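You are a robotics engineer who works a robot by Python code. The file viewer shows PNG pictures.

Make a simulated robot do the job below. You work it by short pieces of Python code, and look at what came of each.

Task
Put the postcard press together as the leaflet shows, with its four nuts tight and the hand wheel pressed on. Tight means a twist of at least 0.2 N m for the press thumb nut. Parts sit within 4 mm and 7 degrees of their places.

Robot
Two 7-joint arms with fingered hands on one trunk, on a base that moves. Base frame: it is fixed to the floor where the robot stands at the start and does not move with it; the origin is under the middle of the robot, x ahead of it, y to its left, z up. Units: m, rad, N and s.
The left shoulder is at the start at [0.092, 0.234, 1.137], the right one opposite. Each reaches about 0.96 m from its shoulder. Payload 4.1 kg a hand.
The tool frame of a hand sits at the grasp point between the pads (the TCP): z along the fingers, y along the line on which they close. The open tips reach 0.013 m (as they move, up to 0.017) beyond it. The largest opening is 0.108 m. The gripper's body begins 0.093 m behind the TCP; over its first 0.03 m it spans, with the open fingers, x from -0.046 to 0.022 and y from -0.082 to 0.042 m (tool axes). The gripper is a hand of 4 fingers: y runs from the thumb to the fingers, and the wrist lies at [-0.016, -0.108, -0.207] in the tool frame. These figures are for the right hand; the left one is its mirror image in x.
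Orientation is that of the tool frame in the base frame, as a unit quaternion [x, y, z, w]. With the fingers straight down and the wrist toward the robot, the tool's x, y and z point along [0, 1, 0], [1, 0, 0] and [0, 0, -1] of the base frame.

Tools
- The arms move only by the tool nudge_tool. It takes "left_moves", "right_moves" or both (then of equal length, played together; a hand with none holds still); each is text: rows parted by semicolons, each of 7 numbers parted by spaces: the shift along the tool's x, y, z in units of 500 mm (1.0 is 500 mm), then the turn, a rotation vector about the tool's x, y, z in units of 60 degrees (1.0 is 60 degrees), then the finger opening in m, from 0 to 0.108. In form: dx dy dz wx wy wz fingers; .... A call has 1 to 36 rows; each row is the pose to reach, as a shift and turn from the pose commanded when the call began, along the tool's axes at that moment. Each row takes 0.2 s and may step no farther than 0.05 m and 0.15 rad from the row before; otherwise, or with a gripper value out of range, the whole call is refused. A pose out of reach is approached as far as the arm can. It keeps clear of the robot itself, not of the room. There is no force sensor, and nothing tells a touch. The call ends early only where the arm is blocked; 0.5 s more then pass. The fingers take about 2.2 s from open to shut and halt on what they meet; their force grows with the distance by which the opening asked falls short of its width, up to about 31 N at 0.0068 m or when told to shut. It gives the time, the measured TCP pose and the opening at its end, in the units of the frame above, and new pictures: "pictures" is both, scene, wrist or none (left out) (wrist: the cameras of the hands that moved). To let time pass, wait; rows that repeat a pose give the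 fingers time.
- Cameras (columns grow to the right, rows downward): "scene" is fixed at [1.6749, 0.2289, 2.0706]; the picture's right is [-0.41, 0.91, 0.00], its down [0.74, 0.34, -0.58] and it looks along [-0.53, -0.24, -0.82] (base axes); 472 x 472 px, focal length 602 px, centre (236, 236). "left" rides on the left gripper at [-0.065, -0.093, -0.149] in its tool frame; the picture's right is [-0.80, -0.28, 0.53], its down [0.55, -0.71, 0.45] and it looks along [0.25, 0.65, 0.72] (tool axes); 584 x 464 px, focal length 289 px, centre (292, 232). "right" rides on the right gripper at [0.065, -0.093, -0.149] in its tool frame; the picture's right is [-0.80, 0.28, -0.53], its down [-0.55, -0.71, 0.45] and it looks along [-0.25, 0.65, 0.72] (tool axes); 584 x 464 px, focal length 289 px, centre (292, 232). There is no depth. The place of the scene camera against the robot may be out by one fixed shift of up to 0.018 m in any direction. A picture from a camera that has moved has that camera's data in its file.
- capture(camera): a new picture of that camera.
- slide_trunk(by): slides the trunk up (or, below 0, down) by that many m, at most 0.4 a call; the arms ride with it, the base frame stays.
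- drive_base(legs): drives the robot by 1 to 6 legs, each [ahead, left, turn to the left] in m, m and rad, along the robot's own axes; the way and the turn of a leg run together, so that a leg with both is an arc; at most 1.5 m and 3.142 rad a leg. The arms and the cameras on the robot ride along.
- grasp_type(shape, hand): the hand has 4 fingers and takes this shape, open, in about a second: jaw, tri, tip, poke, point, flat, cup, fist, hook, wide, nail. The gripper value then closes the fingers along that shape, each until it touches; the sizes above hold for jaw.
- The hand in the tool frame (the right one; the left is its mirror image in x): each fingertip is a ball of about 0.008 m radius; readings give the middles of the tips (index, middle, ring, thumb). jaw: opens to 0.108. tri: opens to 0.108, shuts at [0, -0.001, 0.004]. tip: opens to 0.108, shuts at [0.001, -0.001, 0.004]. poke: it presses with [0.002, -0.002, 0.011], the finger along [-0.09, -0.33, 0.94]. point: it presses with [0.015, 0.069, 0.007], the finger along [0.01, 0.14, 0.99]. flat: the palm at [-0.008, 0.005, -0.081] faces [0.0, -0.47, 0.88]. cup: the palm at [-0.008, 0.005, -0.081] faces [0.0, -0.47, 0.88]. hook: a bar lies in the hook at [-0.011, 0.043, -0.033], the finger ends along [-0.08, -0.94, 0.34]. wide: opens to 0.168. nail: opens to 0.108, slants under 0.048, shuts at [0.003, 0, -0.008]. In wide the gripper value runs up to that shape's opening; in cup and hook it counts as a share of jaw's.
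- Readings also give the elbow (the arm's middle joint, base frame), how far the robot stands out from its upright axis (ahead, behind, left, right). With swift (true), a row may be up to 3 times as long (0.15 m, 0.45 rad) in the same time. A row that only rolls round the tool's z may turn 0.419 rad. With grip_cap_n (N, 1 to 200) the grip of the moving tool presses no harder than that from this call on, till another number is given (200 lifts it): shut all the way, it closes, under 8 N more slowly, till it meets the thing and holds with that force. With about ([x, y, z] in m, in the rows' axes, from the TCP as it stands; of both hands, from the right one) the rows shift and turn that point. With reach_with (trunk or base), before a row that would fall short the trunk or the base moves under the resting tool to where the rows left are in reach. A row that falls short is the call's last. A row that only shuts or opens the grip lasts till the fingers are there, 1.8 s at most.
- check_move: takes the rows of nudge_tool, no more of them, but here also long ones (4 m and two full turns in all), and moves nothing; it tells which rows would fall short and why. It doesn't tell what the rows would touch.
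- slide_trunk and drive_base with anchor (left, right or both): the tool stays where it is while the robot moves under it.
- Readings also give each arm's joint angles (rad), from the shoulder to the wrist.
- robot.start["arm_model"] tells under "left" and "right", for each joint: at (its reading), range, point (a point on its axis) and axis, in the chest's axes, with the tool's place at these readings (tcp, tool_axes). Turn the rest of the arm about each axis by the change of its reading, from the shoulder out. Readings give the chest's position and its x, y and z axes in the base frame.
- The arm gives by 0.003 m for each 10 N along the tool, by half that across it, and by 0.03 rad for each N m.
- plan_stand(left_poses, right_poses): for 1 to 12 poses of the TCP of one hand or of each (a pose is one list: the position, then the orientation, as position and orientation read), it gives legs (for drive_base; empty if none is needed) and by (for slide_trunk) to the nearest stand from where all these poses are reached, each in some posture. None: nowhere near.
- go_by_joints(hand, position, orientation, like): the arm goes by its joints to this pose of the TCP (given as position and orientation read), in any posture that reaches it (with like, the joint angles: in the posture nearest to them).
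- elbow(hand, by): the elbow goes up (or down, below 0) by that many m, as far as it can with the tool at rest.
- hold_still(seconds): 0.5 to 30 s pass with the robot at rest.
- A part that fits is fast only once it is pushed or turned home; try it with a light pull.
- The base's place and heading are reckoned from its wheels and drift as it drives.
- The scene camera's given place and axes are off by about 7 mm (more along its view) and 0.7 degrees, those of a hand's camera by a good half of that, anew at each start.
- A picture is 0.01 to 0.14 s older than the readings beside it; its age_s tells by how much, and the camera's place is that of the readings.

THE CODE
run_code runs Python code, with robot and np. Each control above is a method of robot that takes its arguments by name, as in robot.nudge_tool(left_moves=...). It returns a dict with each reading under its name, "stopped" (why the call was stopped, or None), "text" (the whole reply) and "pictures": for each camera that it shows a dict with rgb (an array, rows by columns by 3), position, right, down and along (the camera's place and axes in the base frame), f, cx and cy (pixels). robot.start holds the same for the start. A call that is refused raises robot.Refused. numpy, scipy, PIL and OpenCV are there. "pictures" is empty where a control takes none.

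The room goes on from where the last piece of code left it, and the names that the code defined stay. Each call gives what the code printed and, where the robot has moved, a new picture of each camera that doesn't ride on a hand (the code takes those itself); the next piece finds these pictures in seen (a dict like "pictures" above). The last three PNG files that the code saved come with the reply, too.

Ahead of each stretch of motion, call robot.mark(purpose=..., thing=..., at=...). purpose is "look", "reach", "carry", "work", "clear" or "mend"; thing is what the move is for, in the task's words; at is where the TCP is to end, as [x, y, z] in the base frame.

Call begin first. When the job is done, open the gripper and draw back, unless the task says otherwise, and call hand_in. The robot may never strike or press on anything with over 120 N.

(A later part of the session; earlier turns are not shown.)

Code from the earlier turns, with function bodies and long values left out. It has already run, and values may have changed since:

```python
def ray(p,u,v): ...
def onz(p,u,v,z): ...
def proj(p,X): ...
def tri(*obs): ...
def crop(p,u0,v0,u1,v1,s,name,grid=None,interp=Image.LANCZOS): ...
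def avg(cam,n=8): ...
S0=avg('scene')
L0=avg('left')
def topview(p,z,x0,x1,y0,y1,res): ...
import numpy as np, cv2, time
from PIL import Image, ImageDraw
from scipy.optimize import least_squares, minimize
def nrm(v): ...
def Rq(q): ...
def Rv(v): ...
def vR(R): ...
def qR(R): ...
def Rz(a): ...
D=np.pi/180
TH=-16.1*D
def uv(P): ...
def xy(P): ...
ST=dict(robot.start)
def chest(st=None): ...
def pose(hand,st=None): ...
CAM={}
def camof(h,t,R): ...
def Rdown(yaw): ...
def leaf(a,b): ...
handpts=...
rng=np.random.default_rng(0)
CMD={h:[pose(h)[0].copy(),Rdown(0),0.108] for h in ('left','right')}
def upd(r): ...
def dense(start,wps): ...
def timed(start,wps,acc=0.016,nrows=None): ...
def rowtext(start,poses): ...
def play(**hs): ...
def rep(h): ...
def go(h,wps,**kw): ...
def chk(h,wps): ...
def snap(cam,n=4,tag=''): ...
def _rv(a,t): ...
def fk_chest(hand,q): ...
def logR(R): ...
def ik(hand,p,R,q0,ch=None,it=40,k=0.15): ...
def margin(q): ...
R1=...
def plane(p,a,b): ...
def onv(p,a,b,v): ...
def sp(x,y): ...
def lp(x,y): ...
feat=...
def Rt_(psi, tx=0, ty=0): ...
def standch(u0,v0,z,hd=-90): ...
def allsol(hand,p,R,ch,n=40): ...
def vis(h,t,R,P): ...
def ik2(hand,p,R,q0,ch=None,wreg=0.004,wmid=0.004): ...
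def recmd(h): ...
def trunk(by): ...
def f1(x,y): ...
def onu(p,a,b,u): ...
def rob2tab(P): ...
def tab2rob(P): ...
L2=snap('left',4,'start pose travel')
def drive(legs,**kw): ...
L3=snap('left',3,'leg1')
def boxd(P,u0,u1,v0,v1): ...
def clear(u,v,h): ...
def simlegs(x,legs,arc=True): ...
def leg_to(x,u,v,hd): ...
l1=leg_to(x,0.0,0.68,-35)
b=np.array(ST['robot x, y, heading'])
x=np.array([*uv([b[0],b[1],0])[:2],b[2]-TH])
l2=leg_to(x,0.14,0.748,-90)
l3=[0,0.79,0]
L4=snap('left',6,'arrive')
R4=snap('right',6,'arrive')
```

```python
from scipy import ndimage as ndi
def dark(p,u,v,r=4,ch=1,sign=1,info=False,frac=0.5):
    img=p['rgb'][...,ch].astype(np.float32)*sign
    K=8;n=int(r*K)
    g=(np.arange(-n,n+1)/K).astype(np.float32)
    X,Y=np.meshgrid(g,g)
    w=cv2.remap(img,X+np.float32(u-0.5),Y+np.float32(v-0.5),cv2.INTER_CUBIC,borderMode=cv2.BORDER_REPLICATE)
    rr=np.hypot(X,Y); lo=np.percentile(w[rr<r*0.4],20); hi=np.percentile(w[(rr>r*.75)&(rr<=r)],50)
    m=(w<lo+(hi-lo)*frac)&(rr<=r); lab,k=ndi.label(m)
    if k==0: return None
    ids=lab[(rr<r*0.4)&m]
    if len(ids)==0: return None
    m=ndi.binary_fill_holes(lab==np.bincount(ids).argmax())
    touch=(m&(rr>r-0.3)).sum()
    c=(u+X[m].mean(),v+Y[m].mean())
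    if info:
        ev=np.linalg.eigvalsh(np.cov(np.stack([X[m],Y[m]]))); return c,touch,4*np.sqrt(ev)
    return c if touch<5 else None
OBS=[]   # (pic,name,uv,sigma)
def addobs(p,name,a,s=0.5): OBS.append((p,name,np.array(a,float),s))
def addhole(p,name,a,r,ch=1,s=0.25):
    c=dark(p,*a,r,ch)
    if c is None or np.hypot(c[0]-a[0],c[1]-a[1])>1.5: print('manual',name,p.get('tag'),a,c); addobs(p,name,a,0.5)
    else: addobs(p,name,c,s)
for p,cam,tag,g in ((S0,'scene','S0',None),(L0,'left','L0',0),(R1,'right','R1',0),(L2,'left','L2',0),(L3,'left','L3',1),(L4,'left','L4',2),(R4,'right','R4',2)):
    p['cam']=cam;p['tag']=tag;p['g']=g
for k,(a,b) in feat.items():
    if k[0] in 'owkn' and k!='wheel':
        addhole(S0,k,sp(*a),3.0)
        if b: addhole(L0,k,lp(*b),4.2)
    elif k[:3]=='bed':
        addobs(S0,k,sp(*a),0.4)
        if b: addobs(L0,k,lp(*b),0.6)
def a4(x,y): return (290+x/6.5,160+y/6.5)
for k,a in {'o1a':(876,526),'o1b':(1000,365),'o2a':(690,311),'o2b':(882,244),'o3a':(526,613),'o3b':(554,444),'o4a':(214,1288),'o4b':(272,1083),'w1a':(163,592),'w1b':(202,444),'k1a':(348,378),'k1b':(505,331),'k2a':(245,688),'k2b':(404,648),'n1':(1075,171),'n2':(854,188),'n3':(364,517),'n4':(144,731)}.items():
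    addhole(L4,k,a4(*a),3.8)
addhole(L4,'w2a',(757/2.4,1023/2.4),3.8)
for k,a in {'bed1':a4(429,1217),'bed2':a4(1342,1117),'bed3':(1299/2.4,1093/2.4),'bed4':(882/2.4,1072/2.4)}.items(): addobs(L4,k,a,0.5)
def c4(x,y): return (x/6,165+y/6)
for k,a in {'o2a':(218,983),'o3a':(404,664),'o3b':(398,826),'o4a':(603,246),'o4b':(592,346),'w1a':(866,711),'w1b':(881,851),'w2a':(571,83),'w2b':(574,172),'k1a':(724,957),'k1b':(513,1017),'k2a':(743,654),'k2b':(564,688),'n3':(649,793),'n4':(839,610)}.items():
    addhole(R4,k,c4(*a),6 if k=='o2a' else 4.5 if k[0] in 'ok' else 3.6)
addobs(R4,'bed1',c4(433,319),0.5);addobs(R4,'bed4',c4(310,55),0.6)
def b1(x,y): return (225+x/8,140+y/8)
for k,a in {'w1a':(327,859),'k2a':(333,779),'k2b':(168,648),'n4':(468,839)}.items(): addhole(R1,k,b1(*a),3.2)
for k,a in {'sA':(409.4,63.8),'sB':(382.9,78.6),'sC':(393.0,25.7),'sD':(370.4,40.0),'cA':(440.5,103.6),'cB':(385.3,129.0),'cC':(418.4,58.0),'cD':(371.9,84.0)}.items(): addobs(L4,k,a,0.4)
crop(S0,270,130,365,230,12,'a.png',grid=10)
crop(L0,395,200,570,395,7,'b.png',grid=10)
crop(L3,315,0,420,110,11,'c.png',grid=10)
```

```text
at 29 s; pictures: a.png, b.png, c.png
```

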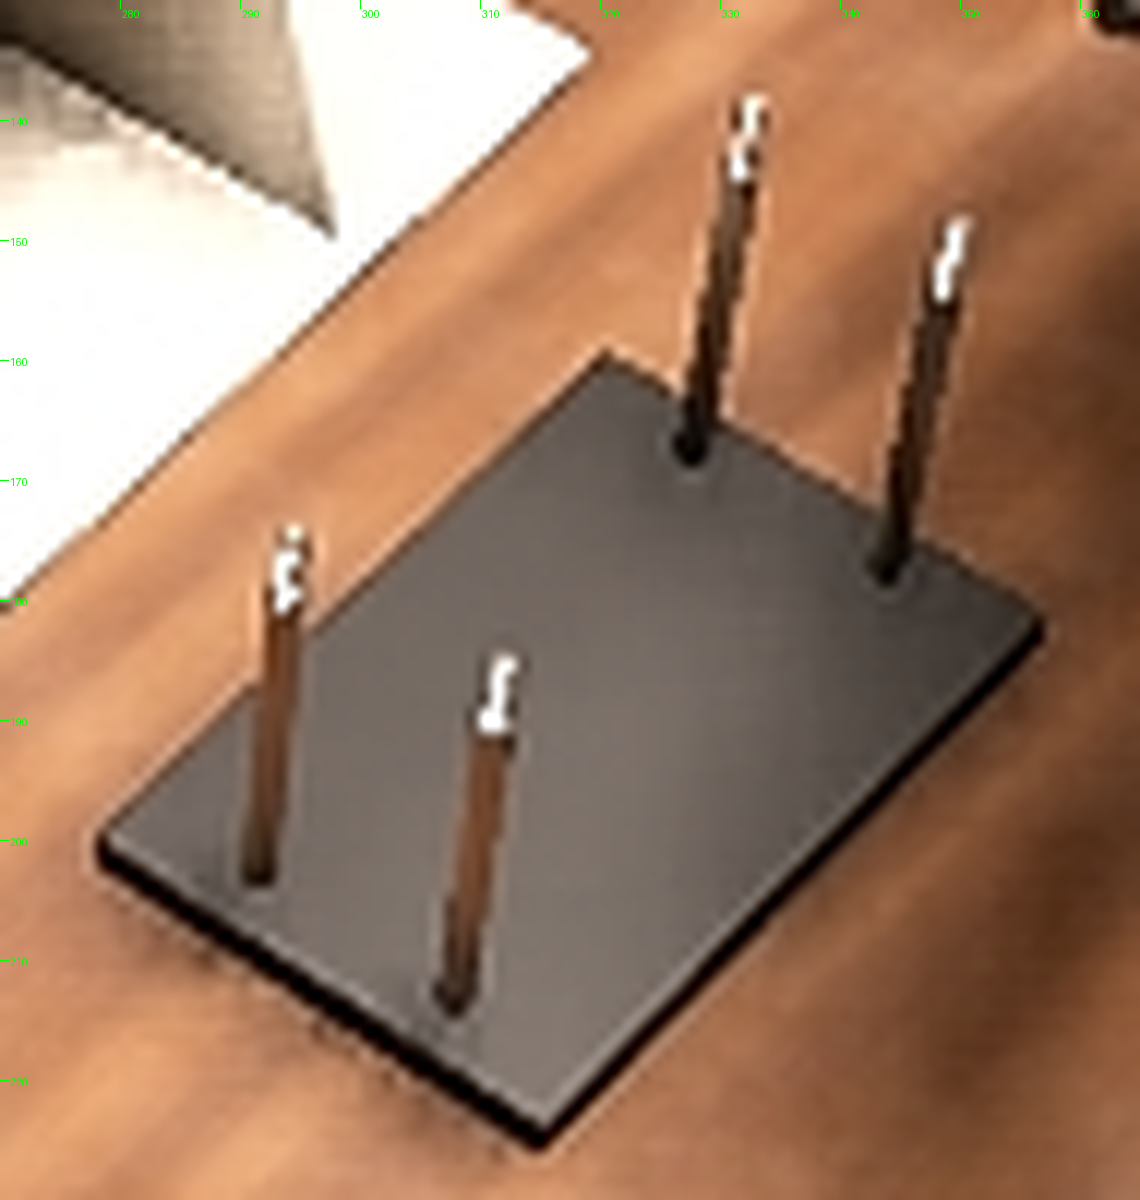

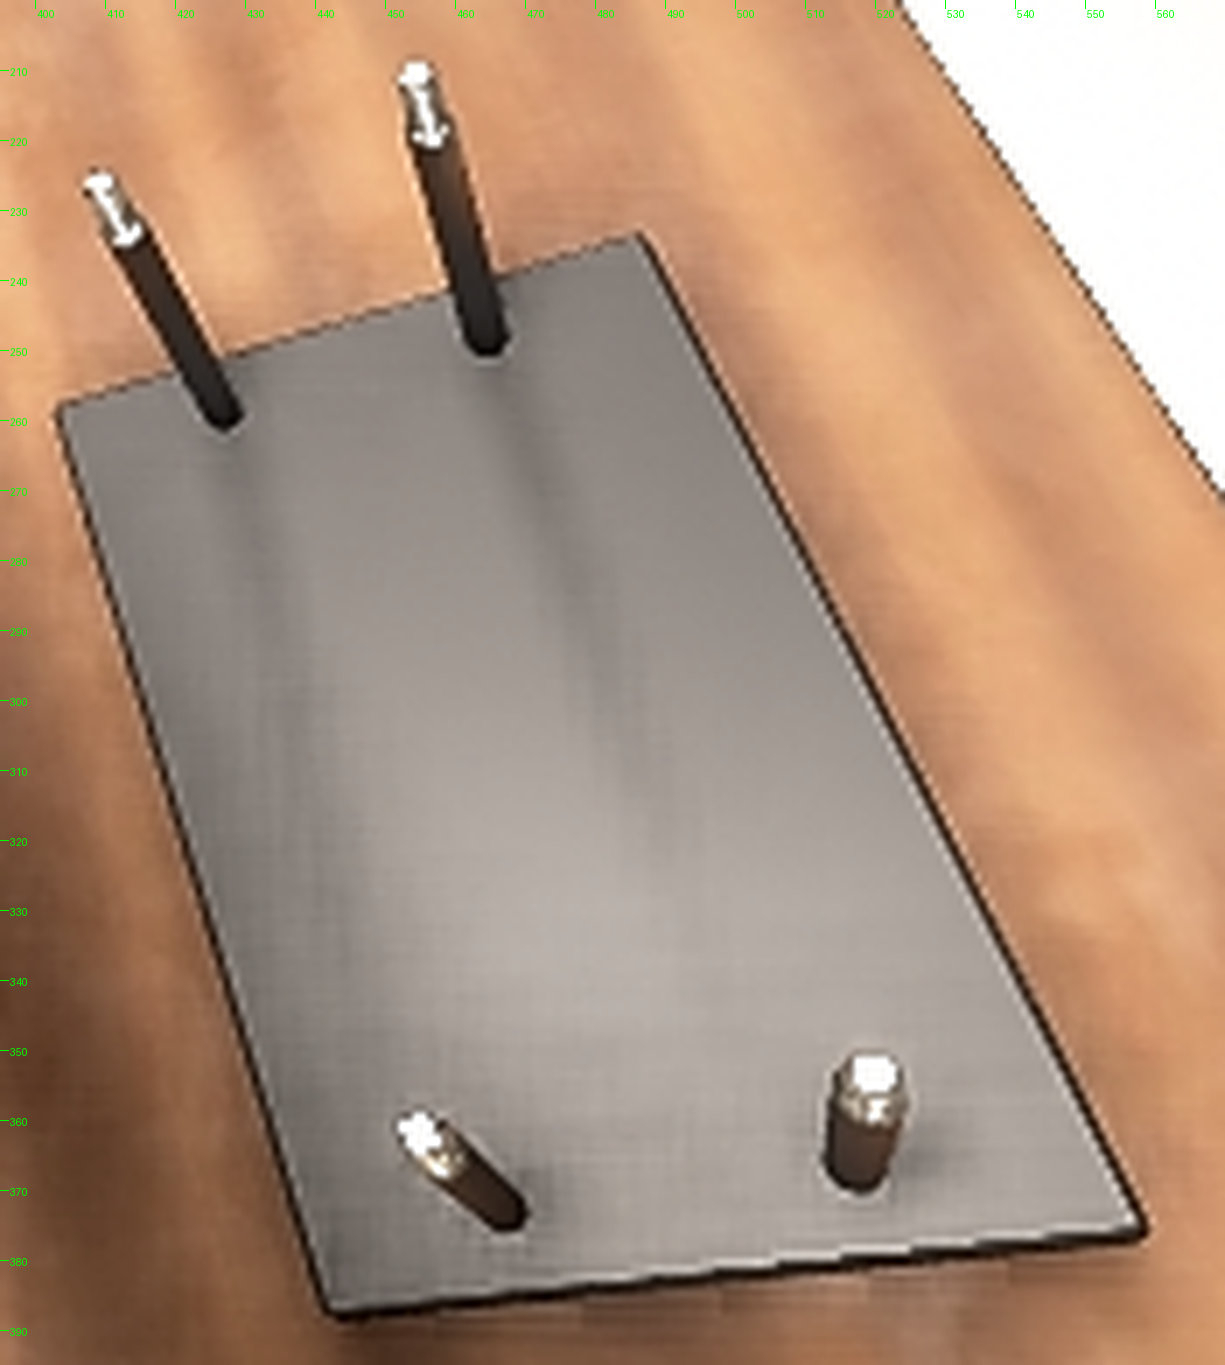

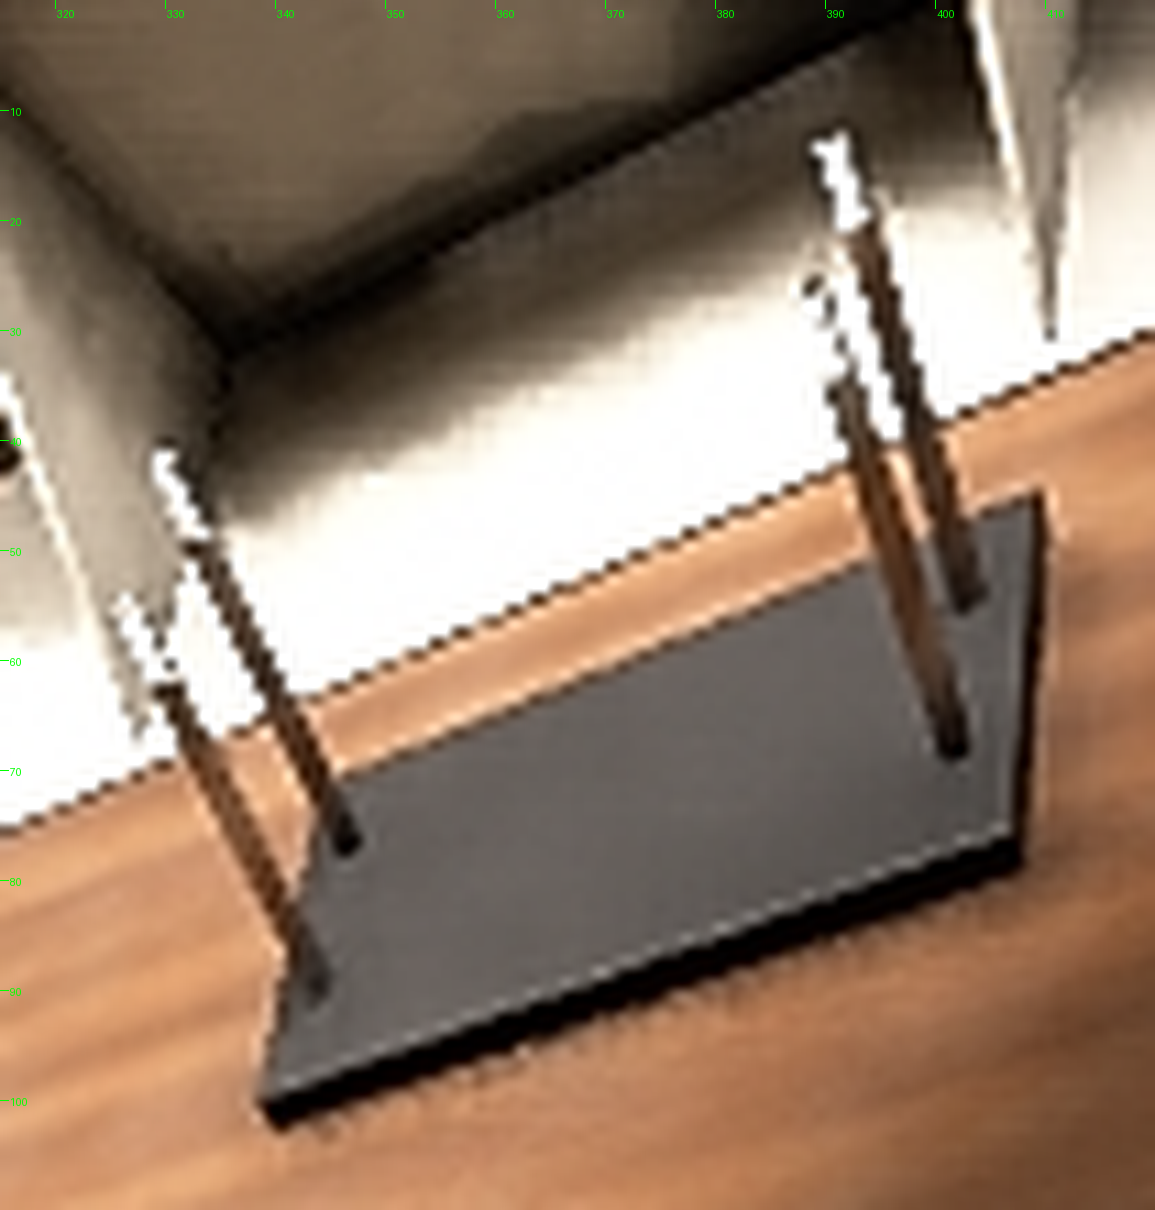

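```python
for k,a in {'sA':(503,660),'sB':(294,533),'sC':(958,222),'sD':(752,101),'cA':(540,1128),'cB':(97,840),'cC':(1043,616),'cD':(606,353)}.items(): addobs(S0,k,(270+a[0]/12,130+a[1]/12),0.45)
for k,a in {'sA':(98,184),'sB':(414,73),'sC':(418,1130),'sD':(874,1073),'cA':(55,408),'cB':(640,231),'cC':(328,1308),'cD':(1144,1223)}.items(): addobs(L0,k,(395+a[0]/7,200+a[1]/7),0.4)
for k,a in {'sA':(122,602),'sB':(164,458),'sD':(830,142),'cA':(259,1100),'cC':(1016,828),'cD':(1038,490)}.items(): addobs(L3,k,(315+a[0]/11,a[1]/11),0.6)
CAL={'left':np.zeros(6),'right':np.zeros(6),'scene':np.zeros(6)}
GRP={0:np.zeros(3),1:np.zeros(3)}
PT={}
GC=xy([0.9,0.1,0.9])
def corr(p,cal=None,grp=None,own=None):
    """corrected camera of a picture, in the present odometry frame"""
    cal=CAL[p['cam']] if cal is None else cal
    M=np.stack([p['right'],p['down'],p['along']],1); pos=np.array(p['position'])+M@cal[:3]; M=M@_rv_(cal[3:])
    own=p.get('own') if own is None else own
    if own is not None: pos=pos+own[:3]; M=_rv_(own[3:])@M
    g=p.get('g',2)
    if g in (0,1):
        gg=GRP[g] if grp is None else grp; Rg=_rv_([0,0,gg[2]]); pos=Rg@(pos-GC)+GC+[gg[0],gg[1],0]; M=Rg@M
    return dict(position=pos,right=M[:,0],down=M[:,1],along=M[:,2],f=p['f'],cx=p['cx'],cy=p['cy'],rgb=p['rgb'])
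def _rv_(w):
    w=np.asarray(w,float);t=np.sqrt(w@w); return np.eye(3) if t<1e-12 else _rv(w/t,t)
def bundle(sp_=0.0006,sr=0.0012,verbose=True):
    names=sorted({o[1] for o in OBS}); pics=[]
    for o in OBS:
        if not any(o[0] is q for q in pics): pics.append(o[0])
    for n in names:
        if n not in PT:
            ob=[(corr(o[0]),*o[2]) for o in OBS if o[1]==n]
            PT[n]=tri(*ob)[0] if len(ob)>1 else onz(*ob[0],0.9)
    ni={n:i for i,n in enumerate(names)}
    po=[(np.array([ni[o[1]] for o in OBS if o[0] is q]),np.array([o[2] for o in OBS if o[0] is q]),np.array([o[3] for o in OBS if o[0] is q])) for q in pics]
    x0=np.concatenate([CAL['left'],CAL['right'],CAL['scene'],GRP[0],GRP[1]]+[q.get('own',np.zeros(6)) for q in pics]+[PT[n] for n in names])
    k0=24;k1=k0+6*len(pics)
    pairs=[(ni[n],ni[n[:-1]+'b']) for n in names if n[0] in 'owk' and n[-1]=='a' and n[:-1]+'b' in ni]+[(ni['sA'],ni['sB']),(ni['sC'],ni['sD'])]
    same=[[ni[n] for n in names if n[0]==c and n[:3]!='bed' and len(n)<=3] for c in 'owknscb']+[[ni[n] for n in names if n[:3]=='bed']]
    def res(x,split=False):
        cal={'left':x[:6],'right':x[6:12],'scene':x[12:18]};grp={0:x[18:21],1:x[21:24]};X=x[k1:].reshape(-1,3);out=[];per=[]
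        for j,q in enumerate(pics):
            own=x[k0+6*j:k0+6*j+6]; c=corr(q,cal[q['cam']],grp.get(q.get('g',2)),own)
            idx,U,s=po[j]; e=proj(c,X[idx]).reshape(-1,2)-U; per.append(e); out.append((e/s[:,None]).ravel())
            out.append(own/(np.array([sp_]*3+[sr]*3)*(0.01 if q['cam']=='scene' else q.get('loose',1))))
        if split: return per
        for h in('left','right'): out.append(cal[h]/np.array([.003]*3+[.005]*3))
        out.append(cal['scene']/np.array([.04]*3+[.03]*3))
        for g in grp: out.append(grp[g]/[.05,.05,.05])
        dd=np.array([np.linalg.norm(X[a]-X[b]) for a,b in pairs]); out.append((dd-dd.mean())/0.0001)
        for s in same:
            if len(s)>1: out.append((X[s,2]-X[s,2].mean())/0.0001)
        A,B,C_,D_=[X[ni['s'+c]] for c in 'ABCD']
        out.append((A-B-C_+D_)/0.00005); out.append([(A-B)@nrm(A-C_)/0.00005])
        cs=[X[ni['c'+c]] for c in 'ABCD']
        out.append((sum(cs)-A-B-C_-D_)[:2]/4/0.0002)
        out.append((cs[0]-cs[1]-cs[2]+cs[3])/0.0001); out.append([(cs[0]-cs[1])@nrm(A-C_)/0.0001,(cs[0]-cs[2])@nrm(A-B)/0.0001])
        return np.concatenate(out)
    s=least_squares(res,x0,loss='soft_l1',f_scale=2.0,x_scale=0.001,max_nfev=25)
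    x=s.x; CAL['left'],CAL['right'],CAL['scene']=x[:6].copy(),x[6:12].copy(),x[12:18].copy();GRP[0],GRP[1]=x[18:21].copy(),x[21:24].copy()
    for j,q in enumerate(pics): q['own']=x[k0+6*j:k0+6*j+6].copy()
    for n in names: PT[n]=x[k1+3*ni[n]:k1+3*ni[n]+3].copy()
    sd=np.sqrt(np.diag(np.linalg.inv(s.jac.T@s.jac)))
    if verbose:
        for h,i in (('left',0),('right',6),('scene',12)): print(h,(CAL[h]*1000).round(1),'+-',(sd[i:i+6]*1000).round(1))
        print('groups',GRP)
        for q,e,pp in zip(pics,res(x,True),po):
            print(q['tag'],len(e),'rms %.2f'%np.sqrt((e**2).mean()),(q['own']*1000).round(1),[(names[i],ee.round(1).tolist()) for i,ee in zip(pp[0],e) if np.abs(ee).max()>0.9])
        print('sA sd',(sd[k1+3*ni['sA']:k1+3*ni['sA']+3]*1000).round(1))
t=time.time();bundle();print(time.time()-t)
for n in sorted(PT): print(n,uv(PT[n]))
print('spacing',np.linalg.norm(PT['sA']-PT['sB']),np.linalg.norm(PT['sA']-PT['sC']),'dir',np.arctan2(*(PT['sA']-PT['sC'])[[1,0]])/D)
```

```text
left [-5.8 -2.1  3.3 -1.7 -5.9 -0.2] +- [3.9 3.  3.2 3.2 4.  3.5]
right [ 5.1 -0.5  3.   1.1  3.5 -1.7] +- [3.7 2.8 3.1 4.3 4.7 4.5]
scene [-1.2  6.1 -0.1 -8.8 -1.9 -2.6] +- [10.  14.5 15.4  9.7  6.7  5.2]
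groups {0: array([-0.0012,  0.0093,  0.0033]), 1: array([-0.0021,  0.001 ,  0.0002])}
S0 32 rms 2.67 [0. 0. 0. 0. 0. 0.] [('o1b', [0.5, -1.3]), ('o2b', [1.2, -0.9]), ('o3a', [-0.1, 1.2]), ('o4a', [2.1, 6.0]), ('o4b', [-0.2, 1.6]), ('w1a', [-2.9, 0.2]), ('w1b', [-1.9, -0.3]), ('w2a', [5.6, 3.8]), ('w2b', [5.1, -0.1]), ('k1a', [-1.0, 1.0]), ('k2a', [-3.6, 0.9]), ('k2b', [-2.8, 1.1]), ('n2', [0.5, -1.1]), ('n3', [-0.7, 1.2]), ('n4', [-4.0, 0.5]), ('bed1', [-0.2, 1.0]), ('bed2', [-3.0, -4.8]), ('bed3', [-0.1, -9.4]), ('bed4', [3.5, 2.8]), ('sA', [1.3, -3.6]), ('sB', [0.6, -4.1]), ('sC', [0.9, -4.4]), ('sD', [0.3, -4.4]), ('cA', [0.9, -3.7]), ('cB', [0.1, -3.8]), ('cC', [0.2, -4.2]), ('cD', [-0.3, -4.1])]
L0 26 rms 2.20 [-1.5  0.8 -0.4  1.6  1.1  2.7] [('o1a', [0.0, -0.9]), ('o2a', [-2.7, -1.5]), ('o2b', [-1.5, 0.2]), ('o3a', [-4.7, -0.4]), ('o3b', [-4.4, -0.6]), ('o4b', [-5.1, 1.4]), ('w1a', [1.5, 0.7]), ('w1b', [-5.4, -2.8]), ('k1a', [-4.0, 0.7]), ('k1b', [-3.9, 0.3]), ('n3', [-4.6, 0.5]), ('bed1', [-5.0, -1.2]), ('sA', [1.5, -0.6]), ('sB', [2.6, -0.4]), ('sC', [2.1, 0.1]), ('sD', [3.5, -0.7]), ('cA', [1.7, -0.3]), ('cB', [1.7, 0.3]), ('cC', [2.3, 0.6]), ('cD', [3.0, 0.9])]
L4 31 rms 4.50 [-7.1 -3.1  3.6 -3.   4.5  1.9] [('o1a', [-5.4, -0.2]), ('o1b', [-4.5, 0.1]), ('o2b', [-1.6, -0.3]), ('o3a', [-0.5, -1.1]), ('o3b', [-0.0, -1.1]), ('o4a', [4.8, -4.1]), ('o4b', [-1.4, -4.7]), ('w1b', [0.5, -1.4]), ('k1a', [1.4, 0.2]), ('k1b', [1.2, 0.5]), ('k2a', [-2.1, 0.4]), ('k2b', [-2.6, 1.0]), ('n1', [-2.8, 2.0]), ('n2', [-2.2, 1.1]), ('n4', [-2.1, -0.3]), ('w2a', [3.7, -12.2]), ('bed1', [-3.3, -4.7]), ('bed2', [17.3, 0.5]), ('bed3', [19.2, 11.0]), ('bed4', [0.2, -7.7]), ('sA', [0.8, 1.1]), ('sC', [3.2, 1.1]), ('sD', [2.7, 0.7]), ('cA', [-0.3, 1.1]), ('cC', [3.0, 1.3]), ('cD', [3.2, -0.2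])]
R4 17 rms 3.59 [-7.9 -4.6  1.2 -3.1  3.4 -3.4] [('o4a', [-6.8, -4.3]), ('o4b', [1.2, -0.3]), ('w1a', [3.8, 2.4]), ('w1b', [1.4, -0.2]), ('w2a', [-5.8, -4.7]), ('w2b', [-3.2, -5.4]), ('k1a', [0.1, 2.6]), ('k1b', [-0.7, 2.4]), ('k2a', [4.1, 1.4]), ('k2b', [4.0, 0.8]), ('n3', [0.2, 1.1]), ('n4', [4.3, 1.0]), ('bed1', [1.6, -2.4]), ('bed4', [-7.4, -11.1])]
R1 4 rms 3.74 [ 0.4  5.1  1.4  1.7 -0.9  2.3] [('w1a', [-0.6, -5.2]), ('k2a', [-0.5, -5.0]), ('k2b', [-0.7, -5.5]), ('n4', [0.1, -5.3])]
L3 6 rms 1.18 [-1.4  0.7 -1.3  1.6  0.8 -1.4] [('sA', [1.7, 1.1]), ('sB', [1.1, 0.9]), ('sD', [1.8, -0.7]), ('cA', [1.2, 0.9]), ('cC', [1.3, 0.9]), ('cD', [1.4, 0.6])]
sA sd [9.  4.  6.1]
1.5839848518371582
bed1 [1.2249 0.0281 0.8909]
bed2 [1.2473 0.243  0.9787]
bed3 [1.3569 0.241  0.9859]
bed4 [1.3533 0.0457 0.9093]
cA [0.7636 0.2651 0.8826]
cB [0.7648 0.1485 0.8826]
cC [0.5831 0.2631 0.8826]
cD [0.5843 0.1466 0.8826]
k1a [0.9748 0.0318 0.8856]
k1b [0.9773 0.0842 0.8868]
k2a [ 1.0729 -0.0194  0.8828]
k2b [1.0736 0.0331 0.8835]
n1 [0.9868 0.2362 0.892 ]
n2 [0.9677 0.1839 0.8908]
n3 [1.0296 0.0339 0.8917]
n4 [ 1.0801 -0.0529  0.8882]
o1a [1.0789 0.1659 0.9058]
o1b [1.0437 0.2048 0.9066]
o2a [1.0022 0.139  0.9067]
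o2b [0.9972 0.19   0.9053]
o3a [1.0809 0.0823 0.9065]
o3b [1.0307 0.0976 0.9068]
o4a [ 1.2434 -0.0078  0.9118]
o4b [ 1.1915 -0.0032  0.9062]
sA [0.7506 0.2329 0.9931]
sB [0.7511 0.1804 0.993 ]
sC [0.5962 0.2314 0.993 ]
sD [0.5967 0.1789 0.993 ]
w1a [ 1.0355 -0.0401  0.8919]
w1b [ 0.9894 -0.0165  0.9007]
w2a [ 1.3271 -0.026   0.9124]
w2b [ 1.2753 -0.0137  0.9192]
spacing 0.05249210901985802 0.15445713840776537 dir -15.530062796187046
at 29 s; pictures: none, as the robot has not moved
```

```python
import types
_ls=least_squares
def gn(res,x0,it=12,robust=2.5,eps=1e-6):
    x=np.array(x0,float)
    for k in range(it):
        r=res(x); J=np.stack([(res(x+eps*e)-r)/eps for e in np.eye(len(x))],1)
        w=np.ones(len(r)) if k<3 else np.minimum(1,robust/np.maximum(np.abs(r),1e-9))**.5
        dx=np.linalg.lstsq(J*w[:,None],-r*w,rcond=None)[0]; x+=dx
        if k>=4 and np.abs(dx).max()<1e-5: break
    return types.SimpleNamespace(x=x,jac=J*w[:,None],fun=res(x))
def least_squares(f,x0,*a,**kw):
    if kw.get('loss')=='soft_l1' and kw.get('x_scale')==0.001: return gn(f,x0)
    return _ls(f,x0,*a,**kw)
t=time.time();bundle();print(time.time()-t)
for n in sorted(PT): print(n,uv(PT[n]))
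print('spacing',np.linalg.norm(PT['sA']-PT['sB']),np.linalg.norm(PT['sA']-PT['sC']),'dir',np.arctan2(*(PT['sA']-PT['sC'])[[1,0]])/D)
```

```text
left [ 1.3  3.3  1.8 -3.5  0.2  6.5] +- [1.7 1.7 2.  2.2 2.1 2.6]
right [ 1.  -1.7 -3.1  7.  -3.   3.9] +- [2.3 2.5 2.1 3.2 3.1 2.8]
scene [ 37.1  32.7 -30.8  -5.9 -28.1 -27.3] +- [4.7 4.9 6.5 3.2 3.3 2.9]
groups {0: array([0.0363, 0.0272, 0.036 ]), 1: array([0.0349, 0.0148, 0.0338])}
S0 32 rms 0.13 [ 0.  0.  0. -0. -0.  0.] []
L0 26 rms 0.17 [-0.  -0.   0.   0.2  0.1 -0.1] []
L4 31 rms 0.13 [ 0.1 -0.1 -0.3 -0.2 -0.4 -0.1] []
R4 17 rms 0.16 [-0.1  0.1 -0.   0.1 -0.2  0.1] []
R1 4 rms 0.12 [ 0.   0.   0.2  0.1 -0.3  0.1] []
L3 6 rms 0.39 [ 0.   0.   0.1 -0.3  0.   0. ] [('sD', [0.3, -1.0])]
sA sd [2.9 1.8 3.4]
0.45911264419555664
bed1 [1.2474 0.0461 0.8776]
bed2 [1.2441 0.2437 0.8776]
bed3 [1.3744 0.2455 0.8776]
bed4 [1.3784 0.048  0.8776]
cA [0.7854 0.2826 0.8758]
cB [0.7893 0.1654 0.8758]
cC [0.6047 0.2766 0.8758]
cD [0.6086 0.1594 0.8758]
k1a [0.9955 0.0483 0.8827]
k1b [0.997  0.1    0.8827]
k2a [1.0938 0.006  0.8827]
k2b [1.0933 0.0577 0.8827]
n1 [1.006  0.2565 0.887 ]
n2 [0.9892 0.2043 0.887 ]
n3 [1.0498 0.0505 0.887 ]
n4 [ 1.1014 -0.0266  0.887 ]
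o1a [1.0995 0.1888 0.8985]
o1b [1.0639 0.2262 0.8985]
o2a [1.0208 0.1566 0.8985]
o2b [1.0184 0.2081 0.8985]
o3a [1.1002 0.0987 0.8985]
o3b [1.0507 0.1135 0.8985]
o4a [ 1.2627 -0.0047  0.8985]
o4b [1.2148 0.0146 0.8985]
sA [0.7736 0.2495 0.9861]
sB [0.7753 0.1978 0.9861]
sC [0.6185 0.2443 0.9861]
sD [0.6203 0.1927 0.9861]
w1a [ 1.0588 -0.0152  0.8915]
w1b [ 1.0094 -0.0002  0.8915]
w2a [ 1.357  -0.0262  0.8915]
w2b [ 1.3075 -0.0114  0.8915]
spacing 0.05165336360803743 0.1551341089148804 dir -14.18617715426547
at 29 s; pictures: none, as the robot has not moved
```

```python
TH=np.arctan2(*(PT['sA']-PT['sC'])[[1,0]]); RT=Rz(TH)
S0c,L0c,L4c,R4c,R1c=[corr(p) for p in (S0,L0,L4,R4,R1)]
def T2(*o): X,e=tri(*o); return uv(X),np.round(e,4)
print('mat corner (-u,+v)',T2((S0c,*sp(1456,508)),(L0c,*lp(287,1032)),(L4c,*a4(1104,83))))
print('mat corner (-u,-v)',T2((S0c,*sp(858,63)),(R4c,*c4(1084,915)),(L4c,*a4(66,436))))
print('mat corner (+u,+v)',T2((S0c,*sp(672,1273)),(L0c,*lp(79,360))))
print('stand corner',T2((S0c,*sp(1200,254)),(L0c,*lp(889,871)),(L4c,*a4(535,219)),(R4c,*c4(519,1240))))
print('leaflet top far',T2((R4c,*c4(1110,562)),(R1c,667/3,198/3)))
print('leaflet top near',T2((S0c,950/3,152/3),(L4c,690/2.4,52/2.4)))
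print('gusset foot',T2((S0c,*sp(1310,117)),(L0c,*lp(1083,1076)),(L4c,*a4(467,48)),(R4c,283/2.4,1005/2.4)))
def ortho(p,c,z,hw,res=0.0002,name=None,ang=0):
    n=int(hw/res); g=np.arange(-n,n)*res+res/2
    A,B=np.meshgrid(g,g)   # columns: +u', rows: -v'
    R=Rz(ang)[:2,:2]; Q=np.stack([A,-B],-1)@R.T+np.array(c[:2])
    P=xy(np.concatenate([Q,np.full(A.shape+(1,),z)],-1).reshape(-1,3))
    m=proj(p,P).reshape(A.shape+(2,)).astype(np.float32)-0.5
    im=cv2.remap(p['rgb'],m[...,0],m[...,1],cv2.INTER_CUBIC).copy()
    st=int(round(0.005/res))
    for k in range(-(n//st),n//st+1):
        L=14 if k%2==0 else 7
        for a,b in (((n+k*st,0),(n+k*st,L)),((0,n+k*st),(L,n+k*st)),((n+k*st,2*n-L),(n+k*st,2*n)),((2*n-L,n+k*st),(2*n,n+k*st))): cv2.line(im,a,b,(0,255,0) if k else (255,0,0),1)
    cv2.drawMarker(im,(n,n),(0,255,0),cv2.MARKER_CROSS,8,1)
    return im
def partframe(n):
    a,b=uv(PT[n+'a']),uv(PT[n+'b']); return (a+b)/2,np.arctan2(*(a-b)[[1,0]])
rows=[]
for n in ('o3','w1','k2'):
    c,ang=partframe(n); print(n,c,ang/D)
    rows.append(np.hstack([ortho(p,c,c[2],0.048,ang=ang) for p in (L4c,R4c,L0c)]))
Image.fromarray(np.vstack(rows)).save('a.png')
for n in ('o1','o2','o4','w2','k1'): c,ang=partframe(n); print(n,c,ang/D)
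for n in sorted(PT):
    if n[0] in 'snbc': print(n,uv(PT[n]))
```

```text
mat corner (-u,+v) (array([0.9777, 0.2386, 0.8696]), array([0.0011, 0.0009, 0.0006]))
mat corner (-u,-v) (array([ 0.9727, -0.0955,  0.8724]), array([0.0006, 0.0001, 0.0006]))
mat corner (+u,+v) (array([1.3928, 0.2321, 0.8717]), array([0.0004, 0.0004]))
stand corner (array([0.9494, 0.0788, 0.8658]), array([0.0008, 0.0007, 0.0006, 0.0008]))
leaflet top far (array([0.9507, 0.036 , 1.1251]), array([0., 0.]))
leaflet top near (array([ 0.4707, -0.0008,  1.068 ]), array([0.0037, 0.0037]))
gusset foot (array([0.8665, 0.0677, 0.8662]), array([0.0003, 0.0003, 0.0009, 0.0009]))
o3 [1.0784 0.0701 0.8985] -18.51634796020794
w1 [ 1.0333 -0.0422  0.8915] -18.872899643440824
k2 [ 1.094  -0.0047  0.8827] -91.4476535436671
o1 [1.088  0.1713 0.8985] -48.330144643069225
o2 [1.0252 0.1482 0.8985] -89.24672824200474
o4 [ 1.2382 -0.0364  0.8985] -23.93906788369022
w2 [ 1.3309 -0.0632  0.8915] -18.559798518980745
k1 [0.9982 0.0408 0.8827] -93.6284096296217
bed1 [1.2483 0.0045 0.8776]
bed2 [1.2516 0.202  0.8776]
bed3 [1.3819 0.1995 0.8776]
bed4 [1.3792 0.0019 0.8776]
cA [0.7944 0.2563 0.8758]
cB [0.7944 0.139  0.8758]
cC [0.6136 0.2562 0.8758]
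cD [0.6136 0.139  0.8758]
n1 [1.014  0.2228 0.887 ]
n2 [0.9955 0.1712 0.887 ]
n3 [1.0509 0.0154 0.887 ]
n4 [ 1.0999 -0.0633  0.887 ]
sA [0.7815 0.2235 0.9861]
sB [0.7815 0.1718 0.9861]
sC [0.6263 0.2235 0.9861]
sD [0.6263 0.1718 0.9861]
at 29 s; pictures: a.png
```

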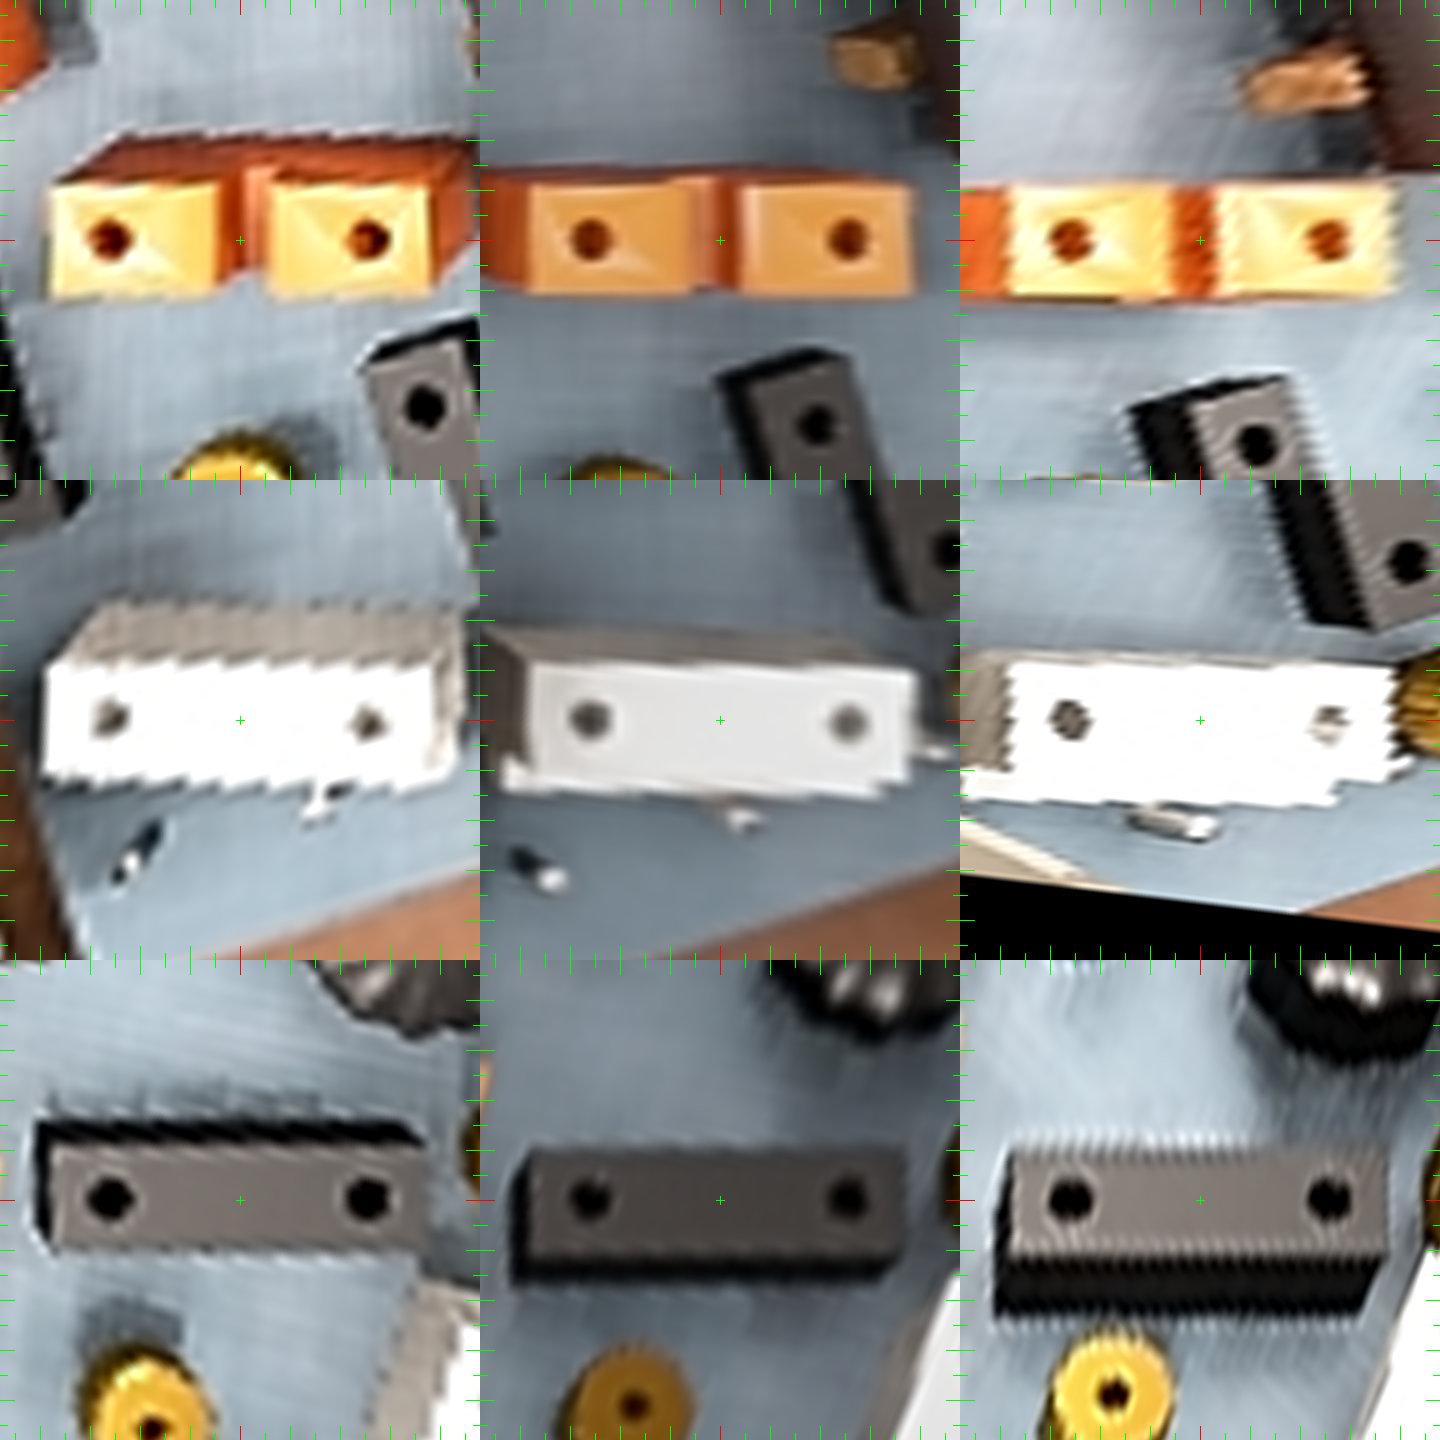

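```python
ZT=0.8658;ZM=0.8722
def leaf(a,b): return xy([0.53+a*0.42,-0.11+b*0.146,ZT+b*0.26])
nleaf=xy([0,-0.872,0.49])
print('robot uv',uv([*ST['robot x, y, heading'][:2],0]))
Kp=xy([[u,v,z] for u in (.61,.80) for v in (.15,.245) for z in (.876,.986,1.03)])
ctr=xy([.70,.198,.99])
best=[]
for i in range(150000):
    P=np.array([rng.uniform(.42,.56),rng.uniform(.14,.4),rng.uniform(.93,1.1)]); a=(rng.uniform(-120,-20),rng.uniform(-60,10),rng.uniform(-40,40))
    R=Rdown(TH+a[0]*D)@Rv([a[1]*D,0,0])@Rv([0,a[2]*D,0]); t=xy(P)
    H=uv(handpts@R.T+t)
    if H[:,2].min()<0.90 or H[:,1].min()<0.11 or H[:8,0].max()>0.535: continue
    cp=H[8]
    if np.hypot(cp[0]-.626,cp[1]-.24)<0.17 or cp[0]>.56: continue
    if not vis('right',t,R,Kp).all(): continue
    d=uv(ctr)-cp; el=np.arcsin(-d[2]/np.linalg.norm(d))/D; az=np.arctan2(-d[1],-d[0])/D
    best.append((np.linalg.norm(d)+0.002*abs(el-20)+0.001*abs(az-130),np.linalg.norm(d),el,az,P,a))
best.sort(key=lambda x:x[0]);n=0;print(len(best))
for b in best[:300]:
    a=b[5];R=Rdown(TH+a[0]*D)@Rv([a[1]*D,0,0])@Rv([0,a[2]*D,0])
    q,e,pts=ik2('right',xy(b[4]),R,ST['right_joint angles'])
    if e<2e-3 and margin(q)>0.12:
        print(np.round(b[:4],2),b[4],np.round(a),q.round(2),uv(pts[3]).round(2));n+=1
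        if n>8:break
```

```text
robot uv [0.9677 0.7425 0.    ]
7540
[  0.36   0.33  22.24 149.77] [0.4773 0.2236 0.9878] [-67. -17.  20.] [-0.03  1.    0.32  1.79  1.68 -1.16 -0.31] [0.41 0.67 1.07]
[  0.36   0.33  19.34 154.08] [0.4707 0.2045 0.977 ] [-62. -19.  19.] [ 0.05  1.    0.27  1.67  1.75 -1.2  -0.48] [0.41 0.64 1.07]
[  0.36   0.35  17.69 130.14] [0.4948 0.337  0.9541] [-83. -10.  23.] [ 0.43  1.96 -1.37  2.2   1.29  0.27  0.56] [0.37 0.68 1.39]
[  0.36   0.35  15.7  135.8 ] [0.4792 0.2822 0.9719] [-77. -23.  18.] [ 0.38  1.88 -1.28  2.07  1.22  0.44  0.48] [0.37 0.66 1.36]
[  0.37   0.34  11.41 137.49] [0.4868 0.2617 0.9692] [-74. -32.  19.] [ 0.26  1.79 -1.17  1.97  1.14  0.6   0.48] [0.36 0.66 1.33]
[  0.37   0.37  20.58 130.13] [0.4961 0.3569 0.9625] [-85.  -4.  26.] [ 0.4   2.   -1.37  2.19  0.97  0.27  0.95] [0.38 0.68 1.4 ]
[  0.37   0.35  14.04 131.46] [0.4826 0.2894 0.9904] [-70. -31.   7.] [ 0.44  1.94 -1.35  2.17  1.46  0.54  0.06] [0.37 0.67 1.38]
[  0.37   0.35  18.53 148.41] [0.4659 0.2214 0.9975] [-61. -26.  12.] [ 0.55  1.75 -1.34  1.72  0.53  0.61  1.02] [0.36 0.63 1.32]
[  0.37   0.34  27.77 144.47] [0.4929 0.2828 0.988 ] [-81.  -1.  32.] [-0.17  1.07  0.35  1.95  1.64 -1.21  0.16] [0.39 0.71 1.09]
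at 29 s; pictures: none, as the robot has not moved
```

```python
Kp=xy([[u,v,z] for u in (.626,.782) for v in (.16,.236) for z in (.90,.986,1.025)])
Kt=xy([[u,v,.99] for u in (.626,.782) for v in (.172,.224)])
hp=np.array([[x,y,z] for x in(-.051,.025) for y in (-.07,0,.078) for z in (0.015,-.06,-0.14)]+[[.065+a,-.093+b,-.149+c] for a,b,c in np.vstack([np.eye(3),-np.eye(3)])*.03]+[[-.016+a,-.108+b,-.207+c] for a,b,c in np.vstack([np.eye(3),-np.eye(3)])*.05])
best=[]
for i in range(300000):
    cp=np.array([rng.uniform(.48,.72),rng.uniform(.25,.46),rng.uniform(.97,1.12)]); a=(rng.uniform(-150,0),rng.uniform(-80,10),rng.uniform(-50,50))
    R=Rdown(TH+a[0]*D)@_rv_([a[1]*D,0,0])@_rv_([0,a[2]*D,0]); t=xy(cp)-R@CAM['right'][0]
    H=uv(hp@R.T+t)
    if H[:,2].min()<0.895 or H[:,1].min()<0.11 or ((H[:,0]>0.55)&(H[:,1]<0.37)).any(): continue
    if not vis('right',t,R,Kp).all(): continue
    c=camof('right',t,R); q=proj(c,Kp)
    if q.min()<8: continue
    s=np.mean(np.linalg.norm(proj(c,Kt+[0,0,.001])-proj(c,Kt),axis=1))+np.mean([np.linalg.norm(proj(c,k+0.001*nrm(np.cross(k-c['position'],[0,0,1])))-proj(c,k)) for k in Kt])
    best.append((-s/2,cp,uv(t),a))
best.sort(key=lambda x:x[0]);n=0;print(len(best))
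for b in best[:600]:
    a=b[3];R=Rdown(TH+a[0]*D)@Rv([a[1]*D,0,0])@Rv([0,a[2]*D,0])
    q,e,pts=ik2('right',xy(b[2]),R,[0.2,1,0.1,1.9,1.5,-1.2,0.])
    if e<2e-3 and margin(q)>0.1:
        print(round(b[0],2),b[1],b[2],np.round(a),q.round(2),uv(pts[3]).round(2));n+=1
        if n>12:break
```

```text
9
-1.18 [0.5254 0.4379 1.1125] [0.505  0.2963 0.9917] [-81. -18.   8.] [-0.32  0.82  0.43  2.3   1.09 -1.08  0.11] [0.45 0.77 1.02]
-1.15 [0.501  0.4287 1.1045] [0.4955 0.2807 0.9898] [-74. -20.   7.] [-0.28  0.84  0.44  2.21  1.25 -1.05 -0.09] [0.44 0.75 1.02]
-1.13 [0.5097 0.4378 1.0984] [0.5119 0.2958 0.9764] [-86. -19.  21.] [-0.32  0.75  0.47  2.23  1.25 -1.05  0.08] [0.47 0.77 1.  ]
-1.09 [0.4909 0.4442 1.0663] [0.5073 0.2736 0.9907] [-84. -36.  23.] [-0.28  0.62  0.56  2.14  1.49 -0.93 -0.28] [0.5  0.77 0.97]
-1.09 [0.4845 0.4573 1.0929] [0.488  0.3254 0.96  ] [-84. -15.  20.] [-0.37  0.78  0.52  2.19  1.34 -1.11 -0.  ] [0.46 0.79 1.01]
-1.09 [0.4839 0.4395 1.0999] [0.4806 0.2803 1.0012] [-68. -24.   1.] [-0.29  0.82  0.5   2.19  1.32 -1.03 -0.27] [0.45 0.76 1.02]
-1.07 [0.4814 0.4485 1.0883] [0.4806 0.2708 1.0291] [-58. -33. -13.] [-0.29  0.75  0.56  2.23  1.36 -0.94 -0.53] [0.46 0.76 1.  ]
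-1.03 [0.4814 0.4587 1.0884] [0.4957 0.2923 1.0037] [-89. -33.  27.] [-0.31  0.62  0.62  2.17  1.49 -0.97 -0.16] [0.5  0.78 0.97]
-0.96 [0.4888 0.4416 1.1177] [0.5143 0.2966 1.002 ] [-85. -22.  28.] [-0.3   0.76  0.54  2.18  1.47 -1.07  0.02] [0.46 0.77 1.01]
at 29 s; pictures: none, as the robot has not moved
```

```python
def Rt_(psi,tx=0,ty=0): return Rdown(TH+psi*D)@Rv([tx*D,0,0])@Rv([0,ty*D,0])
def shape(h,s):
    r=upd(robot.grasp_type(shape=s,hand=h)); CMD[h][2]=0.168 if s=='wide' else 0.108; print(h,s,ST[h+'_width'],ST[h+'_fingertips']); return r
def both(lw,rw,**kw):
    a=timed(CMD['left'],lw);b=timed(CMD['right'],rw);n=max(len(a),len(b))
    return play(left=timed(CMD['left'],lw,nrows=n),right=timed(CMD['right'],rw,nrows=n),**kw)
def ok(h,wps): return 'short' not in chk(h,wps)['text']
OBSP=xy([0.495,0.281,0.992]);OBSR=Rt_(-74,-20,7)
rw=[dict(p=xy([0.56,0.25,1.16]),R=Rt_(-68,-20,4),r=0.1),dict(p=OBSP,R=OBSR)]
c,ang=partframe('o1');psi=ang/D-90
lw=[dict(p=xy([c[0],c[1],0.955]),R=Rt_(psi),w=0.040)]
if ok('right',rw) and ok('left',lw):
    robot.mark(purpose='reach',thing='first orange bearing block',at=xy([c[0],c[1],0.893]).tolist())
    shape('left','tri')
    both(lw,rw)
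    print(ST['left_fingertips'],uv(ST['right_elbow']),uv(ST['left_elbow']),ST['chest position'])
    L5=snap('left',6,'L5');R5=snap('right',6,'R5')
    crop(L5,0,0,584,464,2.4,'l.png',grid=40);crop(R5,0,0,584,464,2.4,'r.png',grid=40)
    for h in CMD:
        t,R=recmd(h); print(h,(t-CMD[h][0])*1000,vR(R@CMD[h][1].T)*1000)
```

```text
15 rows; every row is in reach
right fingertips at the last pose, as now bent (base frame): [[0.558, 0.092, 1.008], [0.539, 0.09, 1.007], [0.521, 0.09, 1.008], [0.539, 0.207, 0.967]]
11 rows; every row is in reach
left fingertips at the last pose, as now bent (base frame): [[1.037, -0.124, 0.948], [1.045, -0.141, 0.948], [1.053, -0.157, 0.952], [1.153, -0.082, 0.95]]
left tri 0.1052 [[-0.0105, 0.0613, 0.0044], [0.0101, 0.0617, 0.0045], [0.0267, -0.0079, -0.0547], [0.0071, -0.0619, 0.0018]]
left t=34.2 p [ 1.1044 -0.1089  0.9656] uv [1.0974 0.1651 0.9656] err mm [ 7.6 -8.3 10.6] rot mrad [  1.3  -5.5 -26.1] w 0.0429 q [1.019, 1.021, -1.218, 2.101, 0.995, -0.885, 0.524]
right t=34.2 p [0.5642 0.1302 1.0603] uv [0.5151 0.2645 1.0603] err mm [ 15.4 -20.9  68.3] rot mrad [-17.4  25.8  47. ] w 0.1079 q [1.99, 2.103, -2.613, 2.204, 0.49, 0.01, 1.002]
[[-0.0087, 0.0304, 0.0044], [0.0107, 0.0286, 0.0043], [0.0271, -0.0075, -0.0599], [0.0022, -0.0299, 0.0037]] [0.3654 0.7067 1.3473] [1.4766 0.3928 1.1893] [1.1291, 0.5005, 1.2616]
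left [ 7.9102 -6.5959 11.3189] [  3.0544  -5.1776 -26.4667]
right [ 18.0672 -23.0721  66.6433] [-19.8719  22.3085  48.7783]
at 34 s; pictures: scene, l.png, r.png
```

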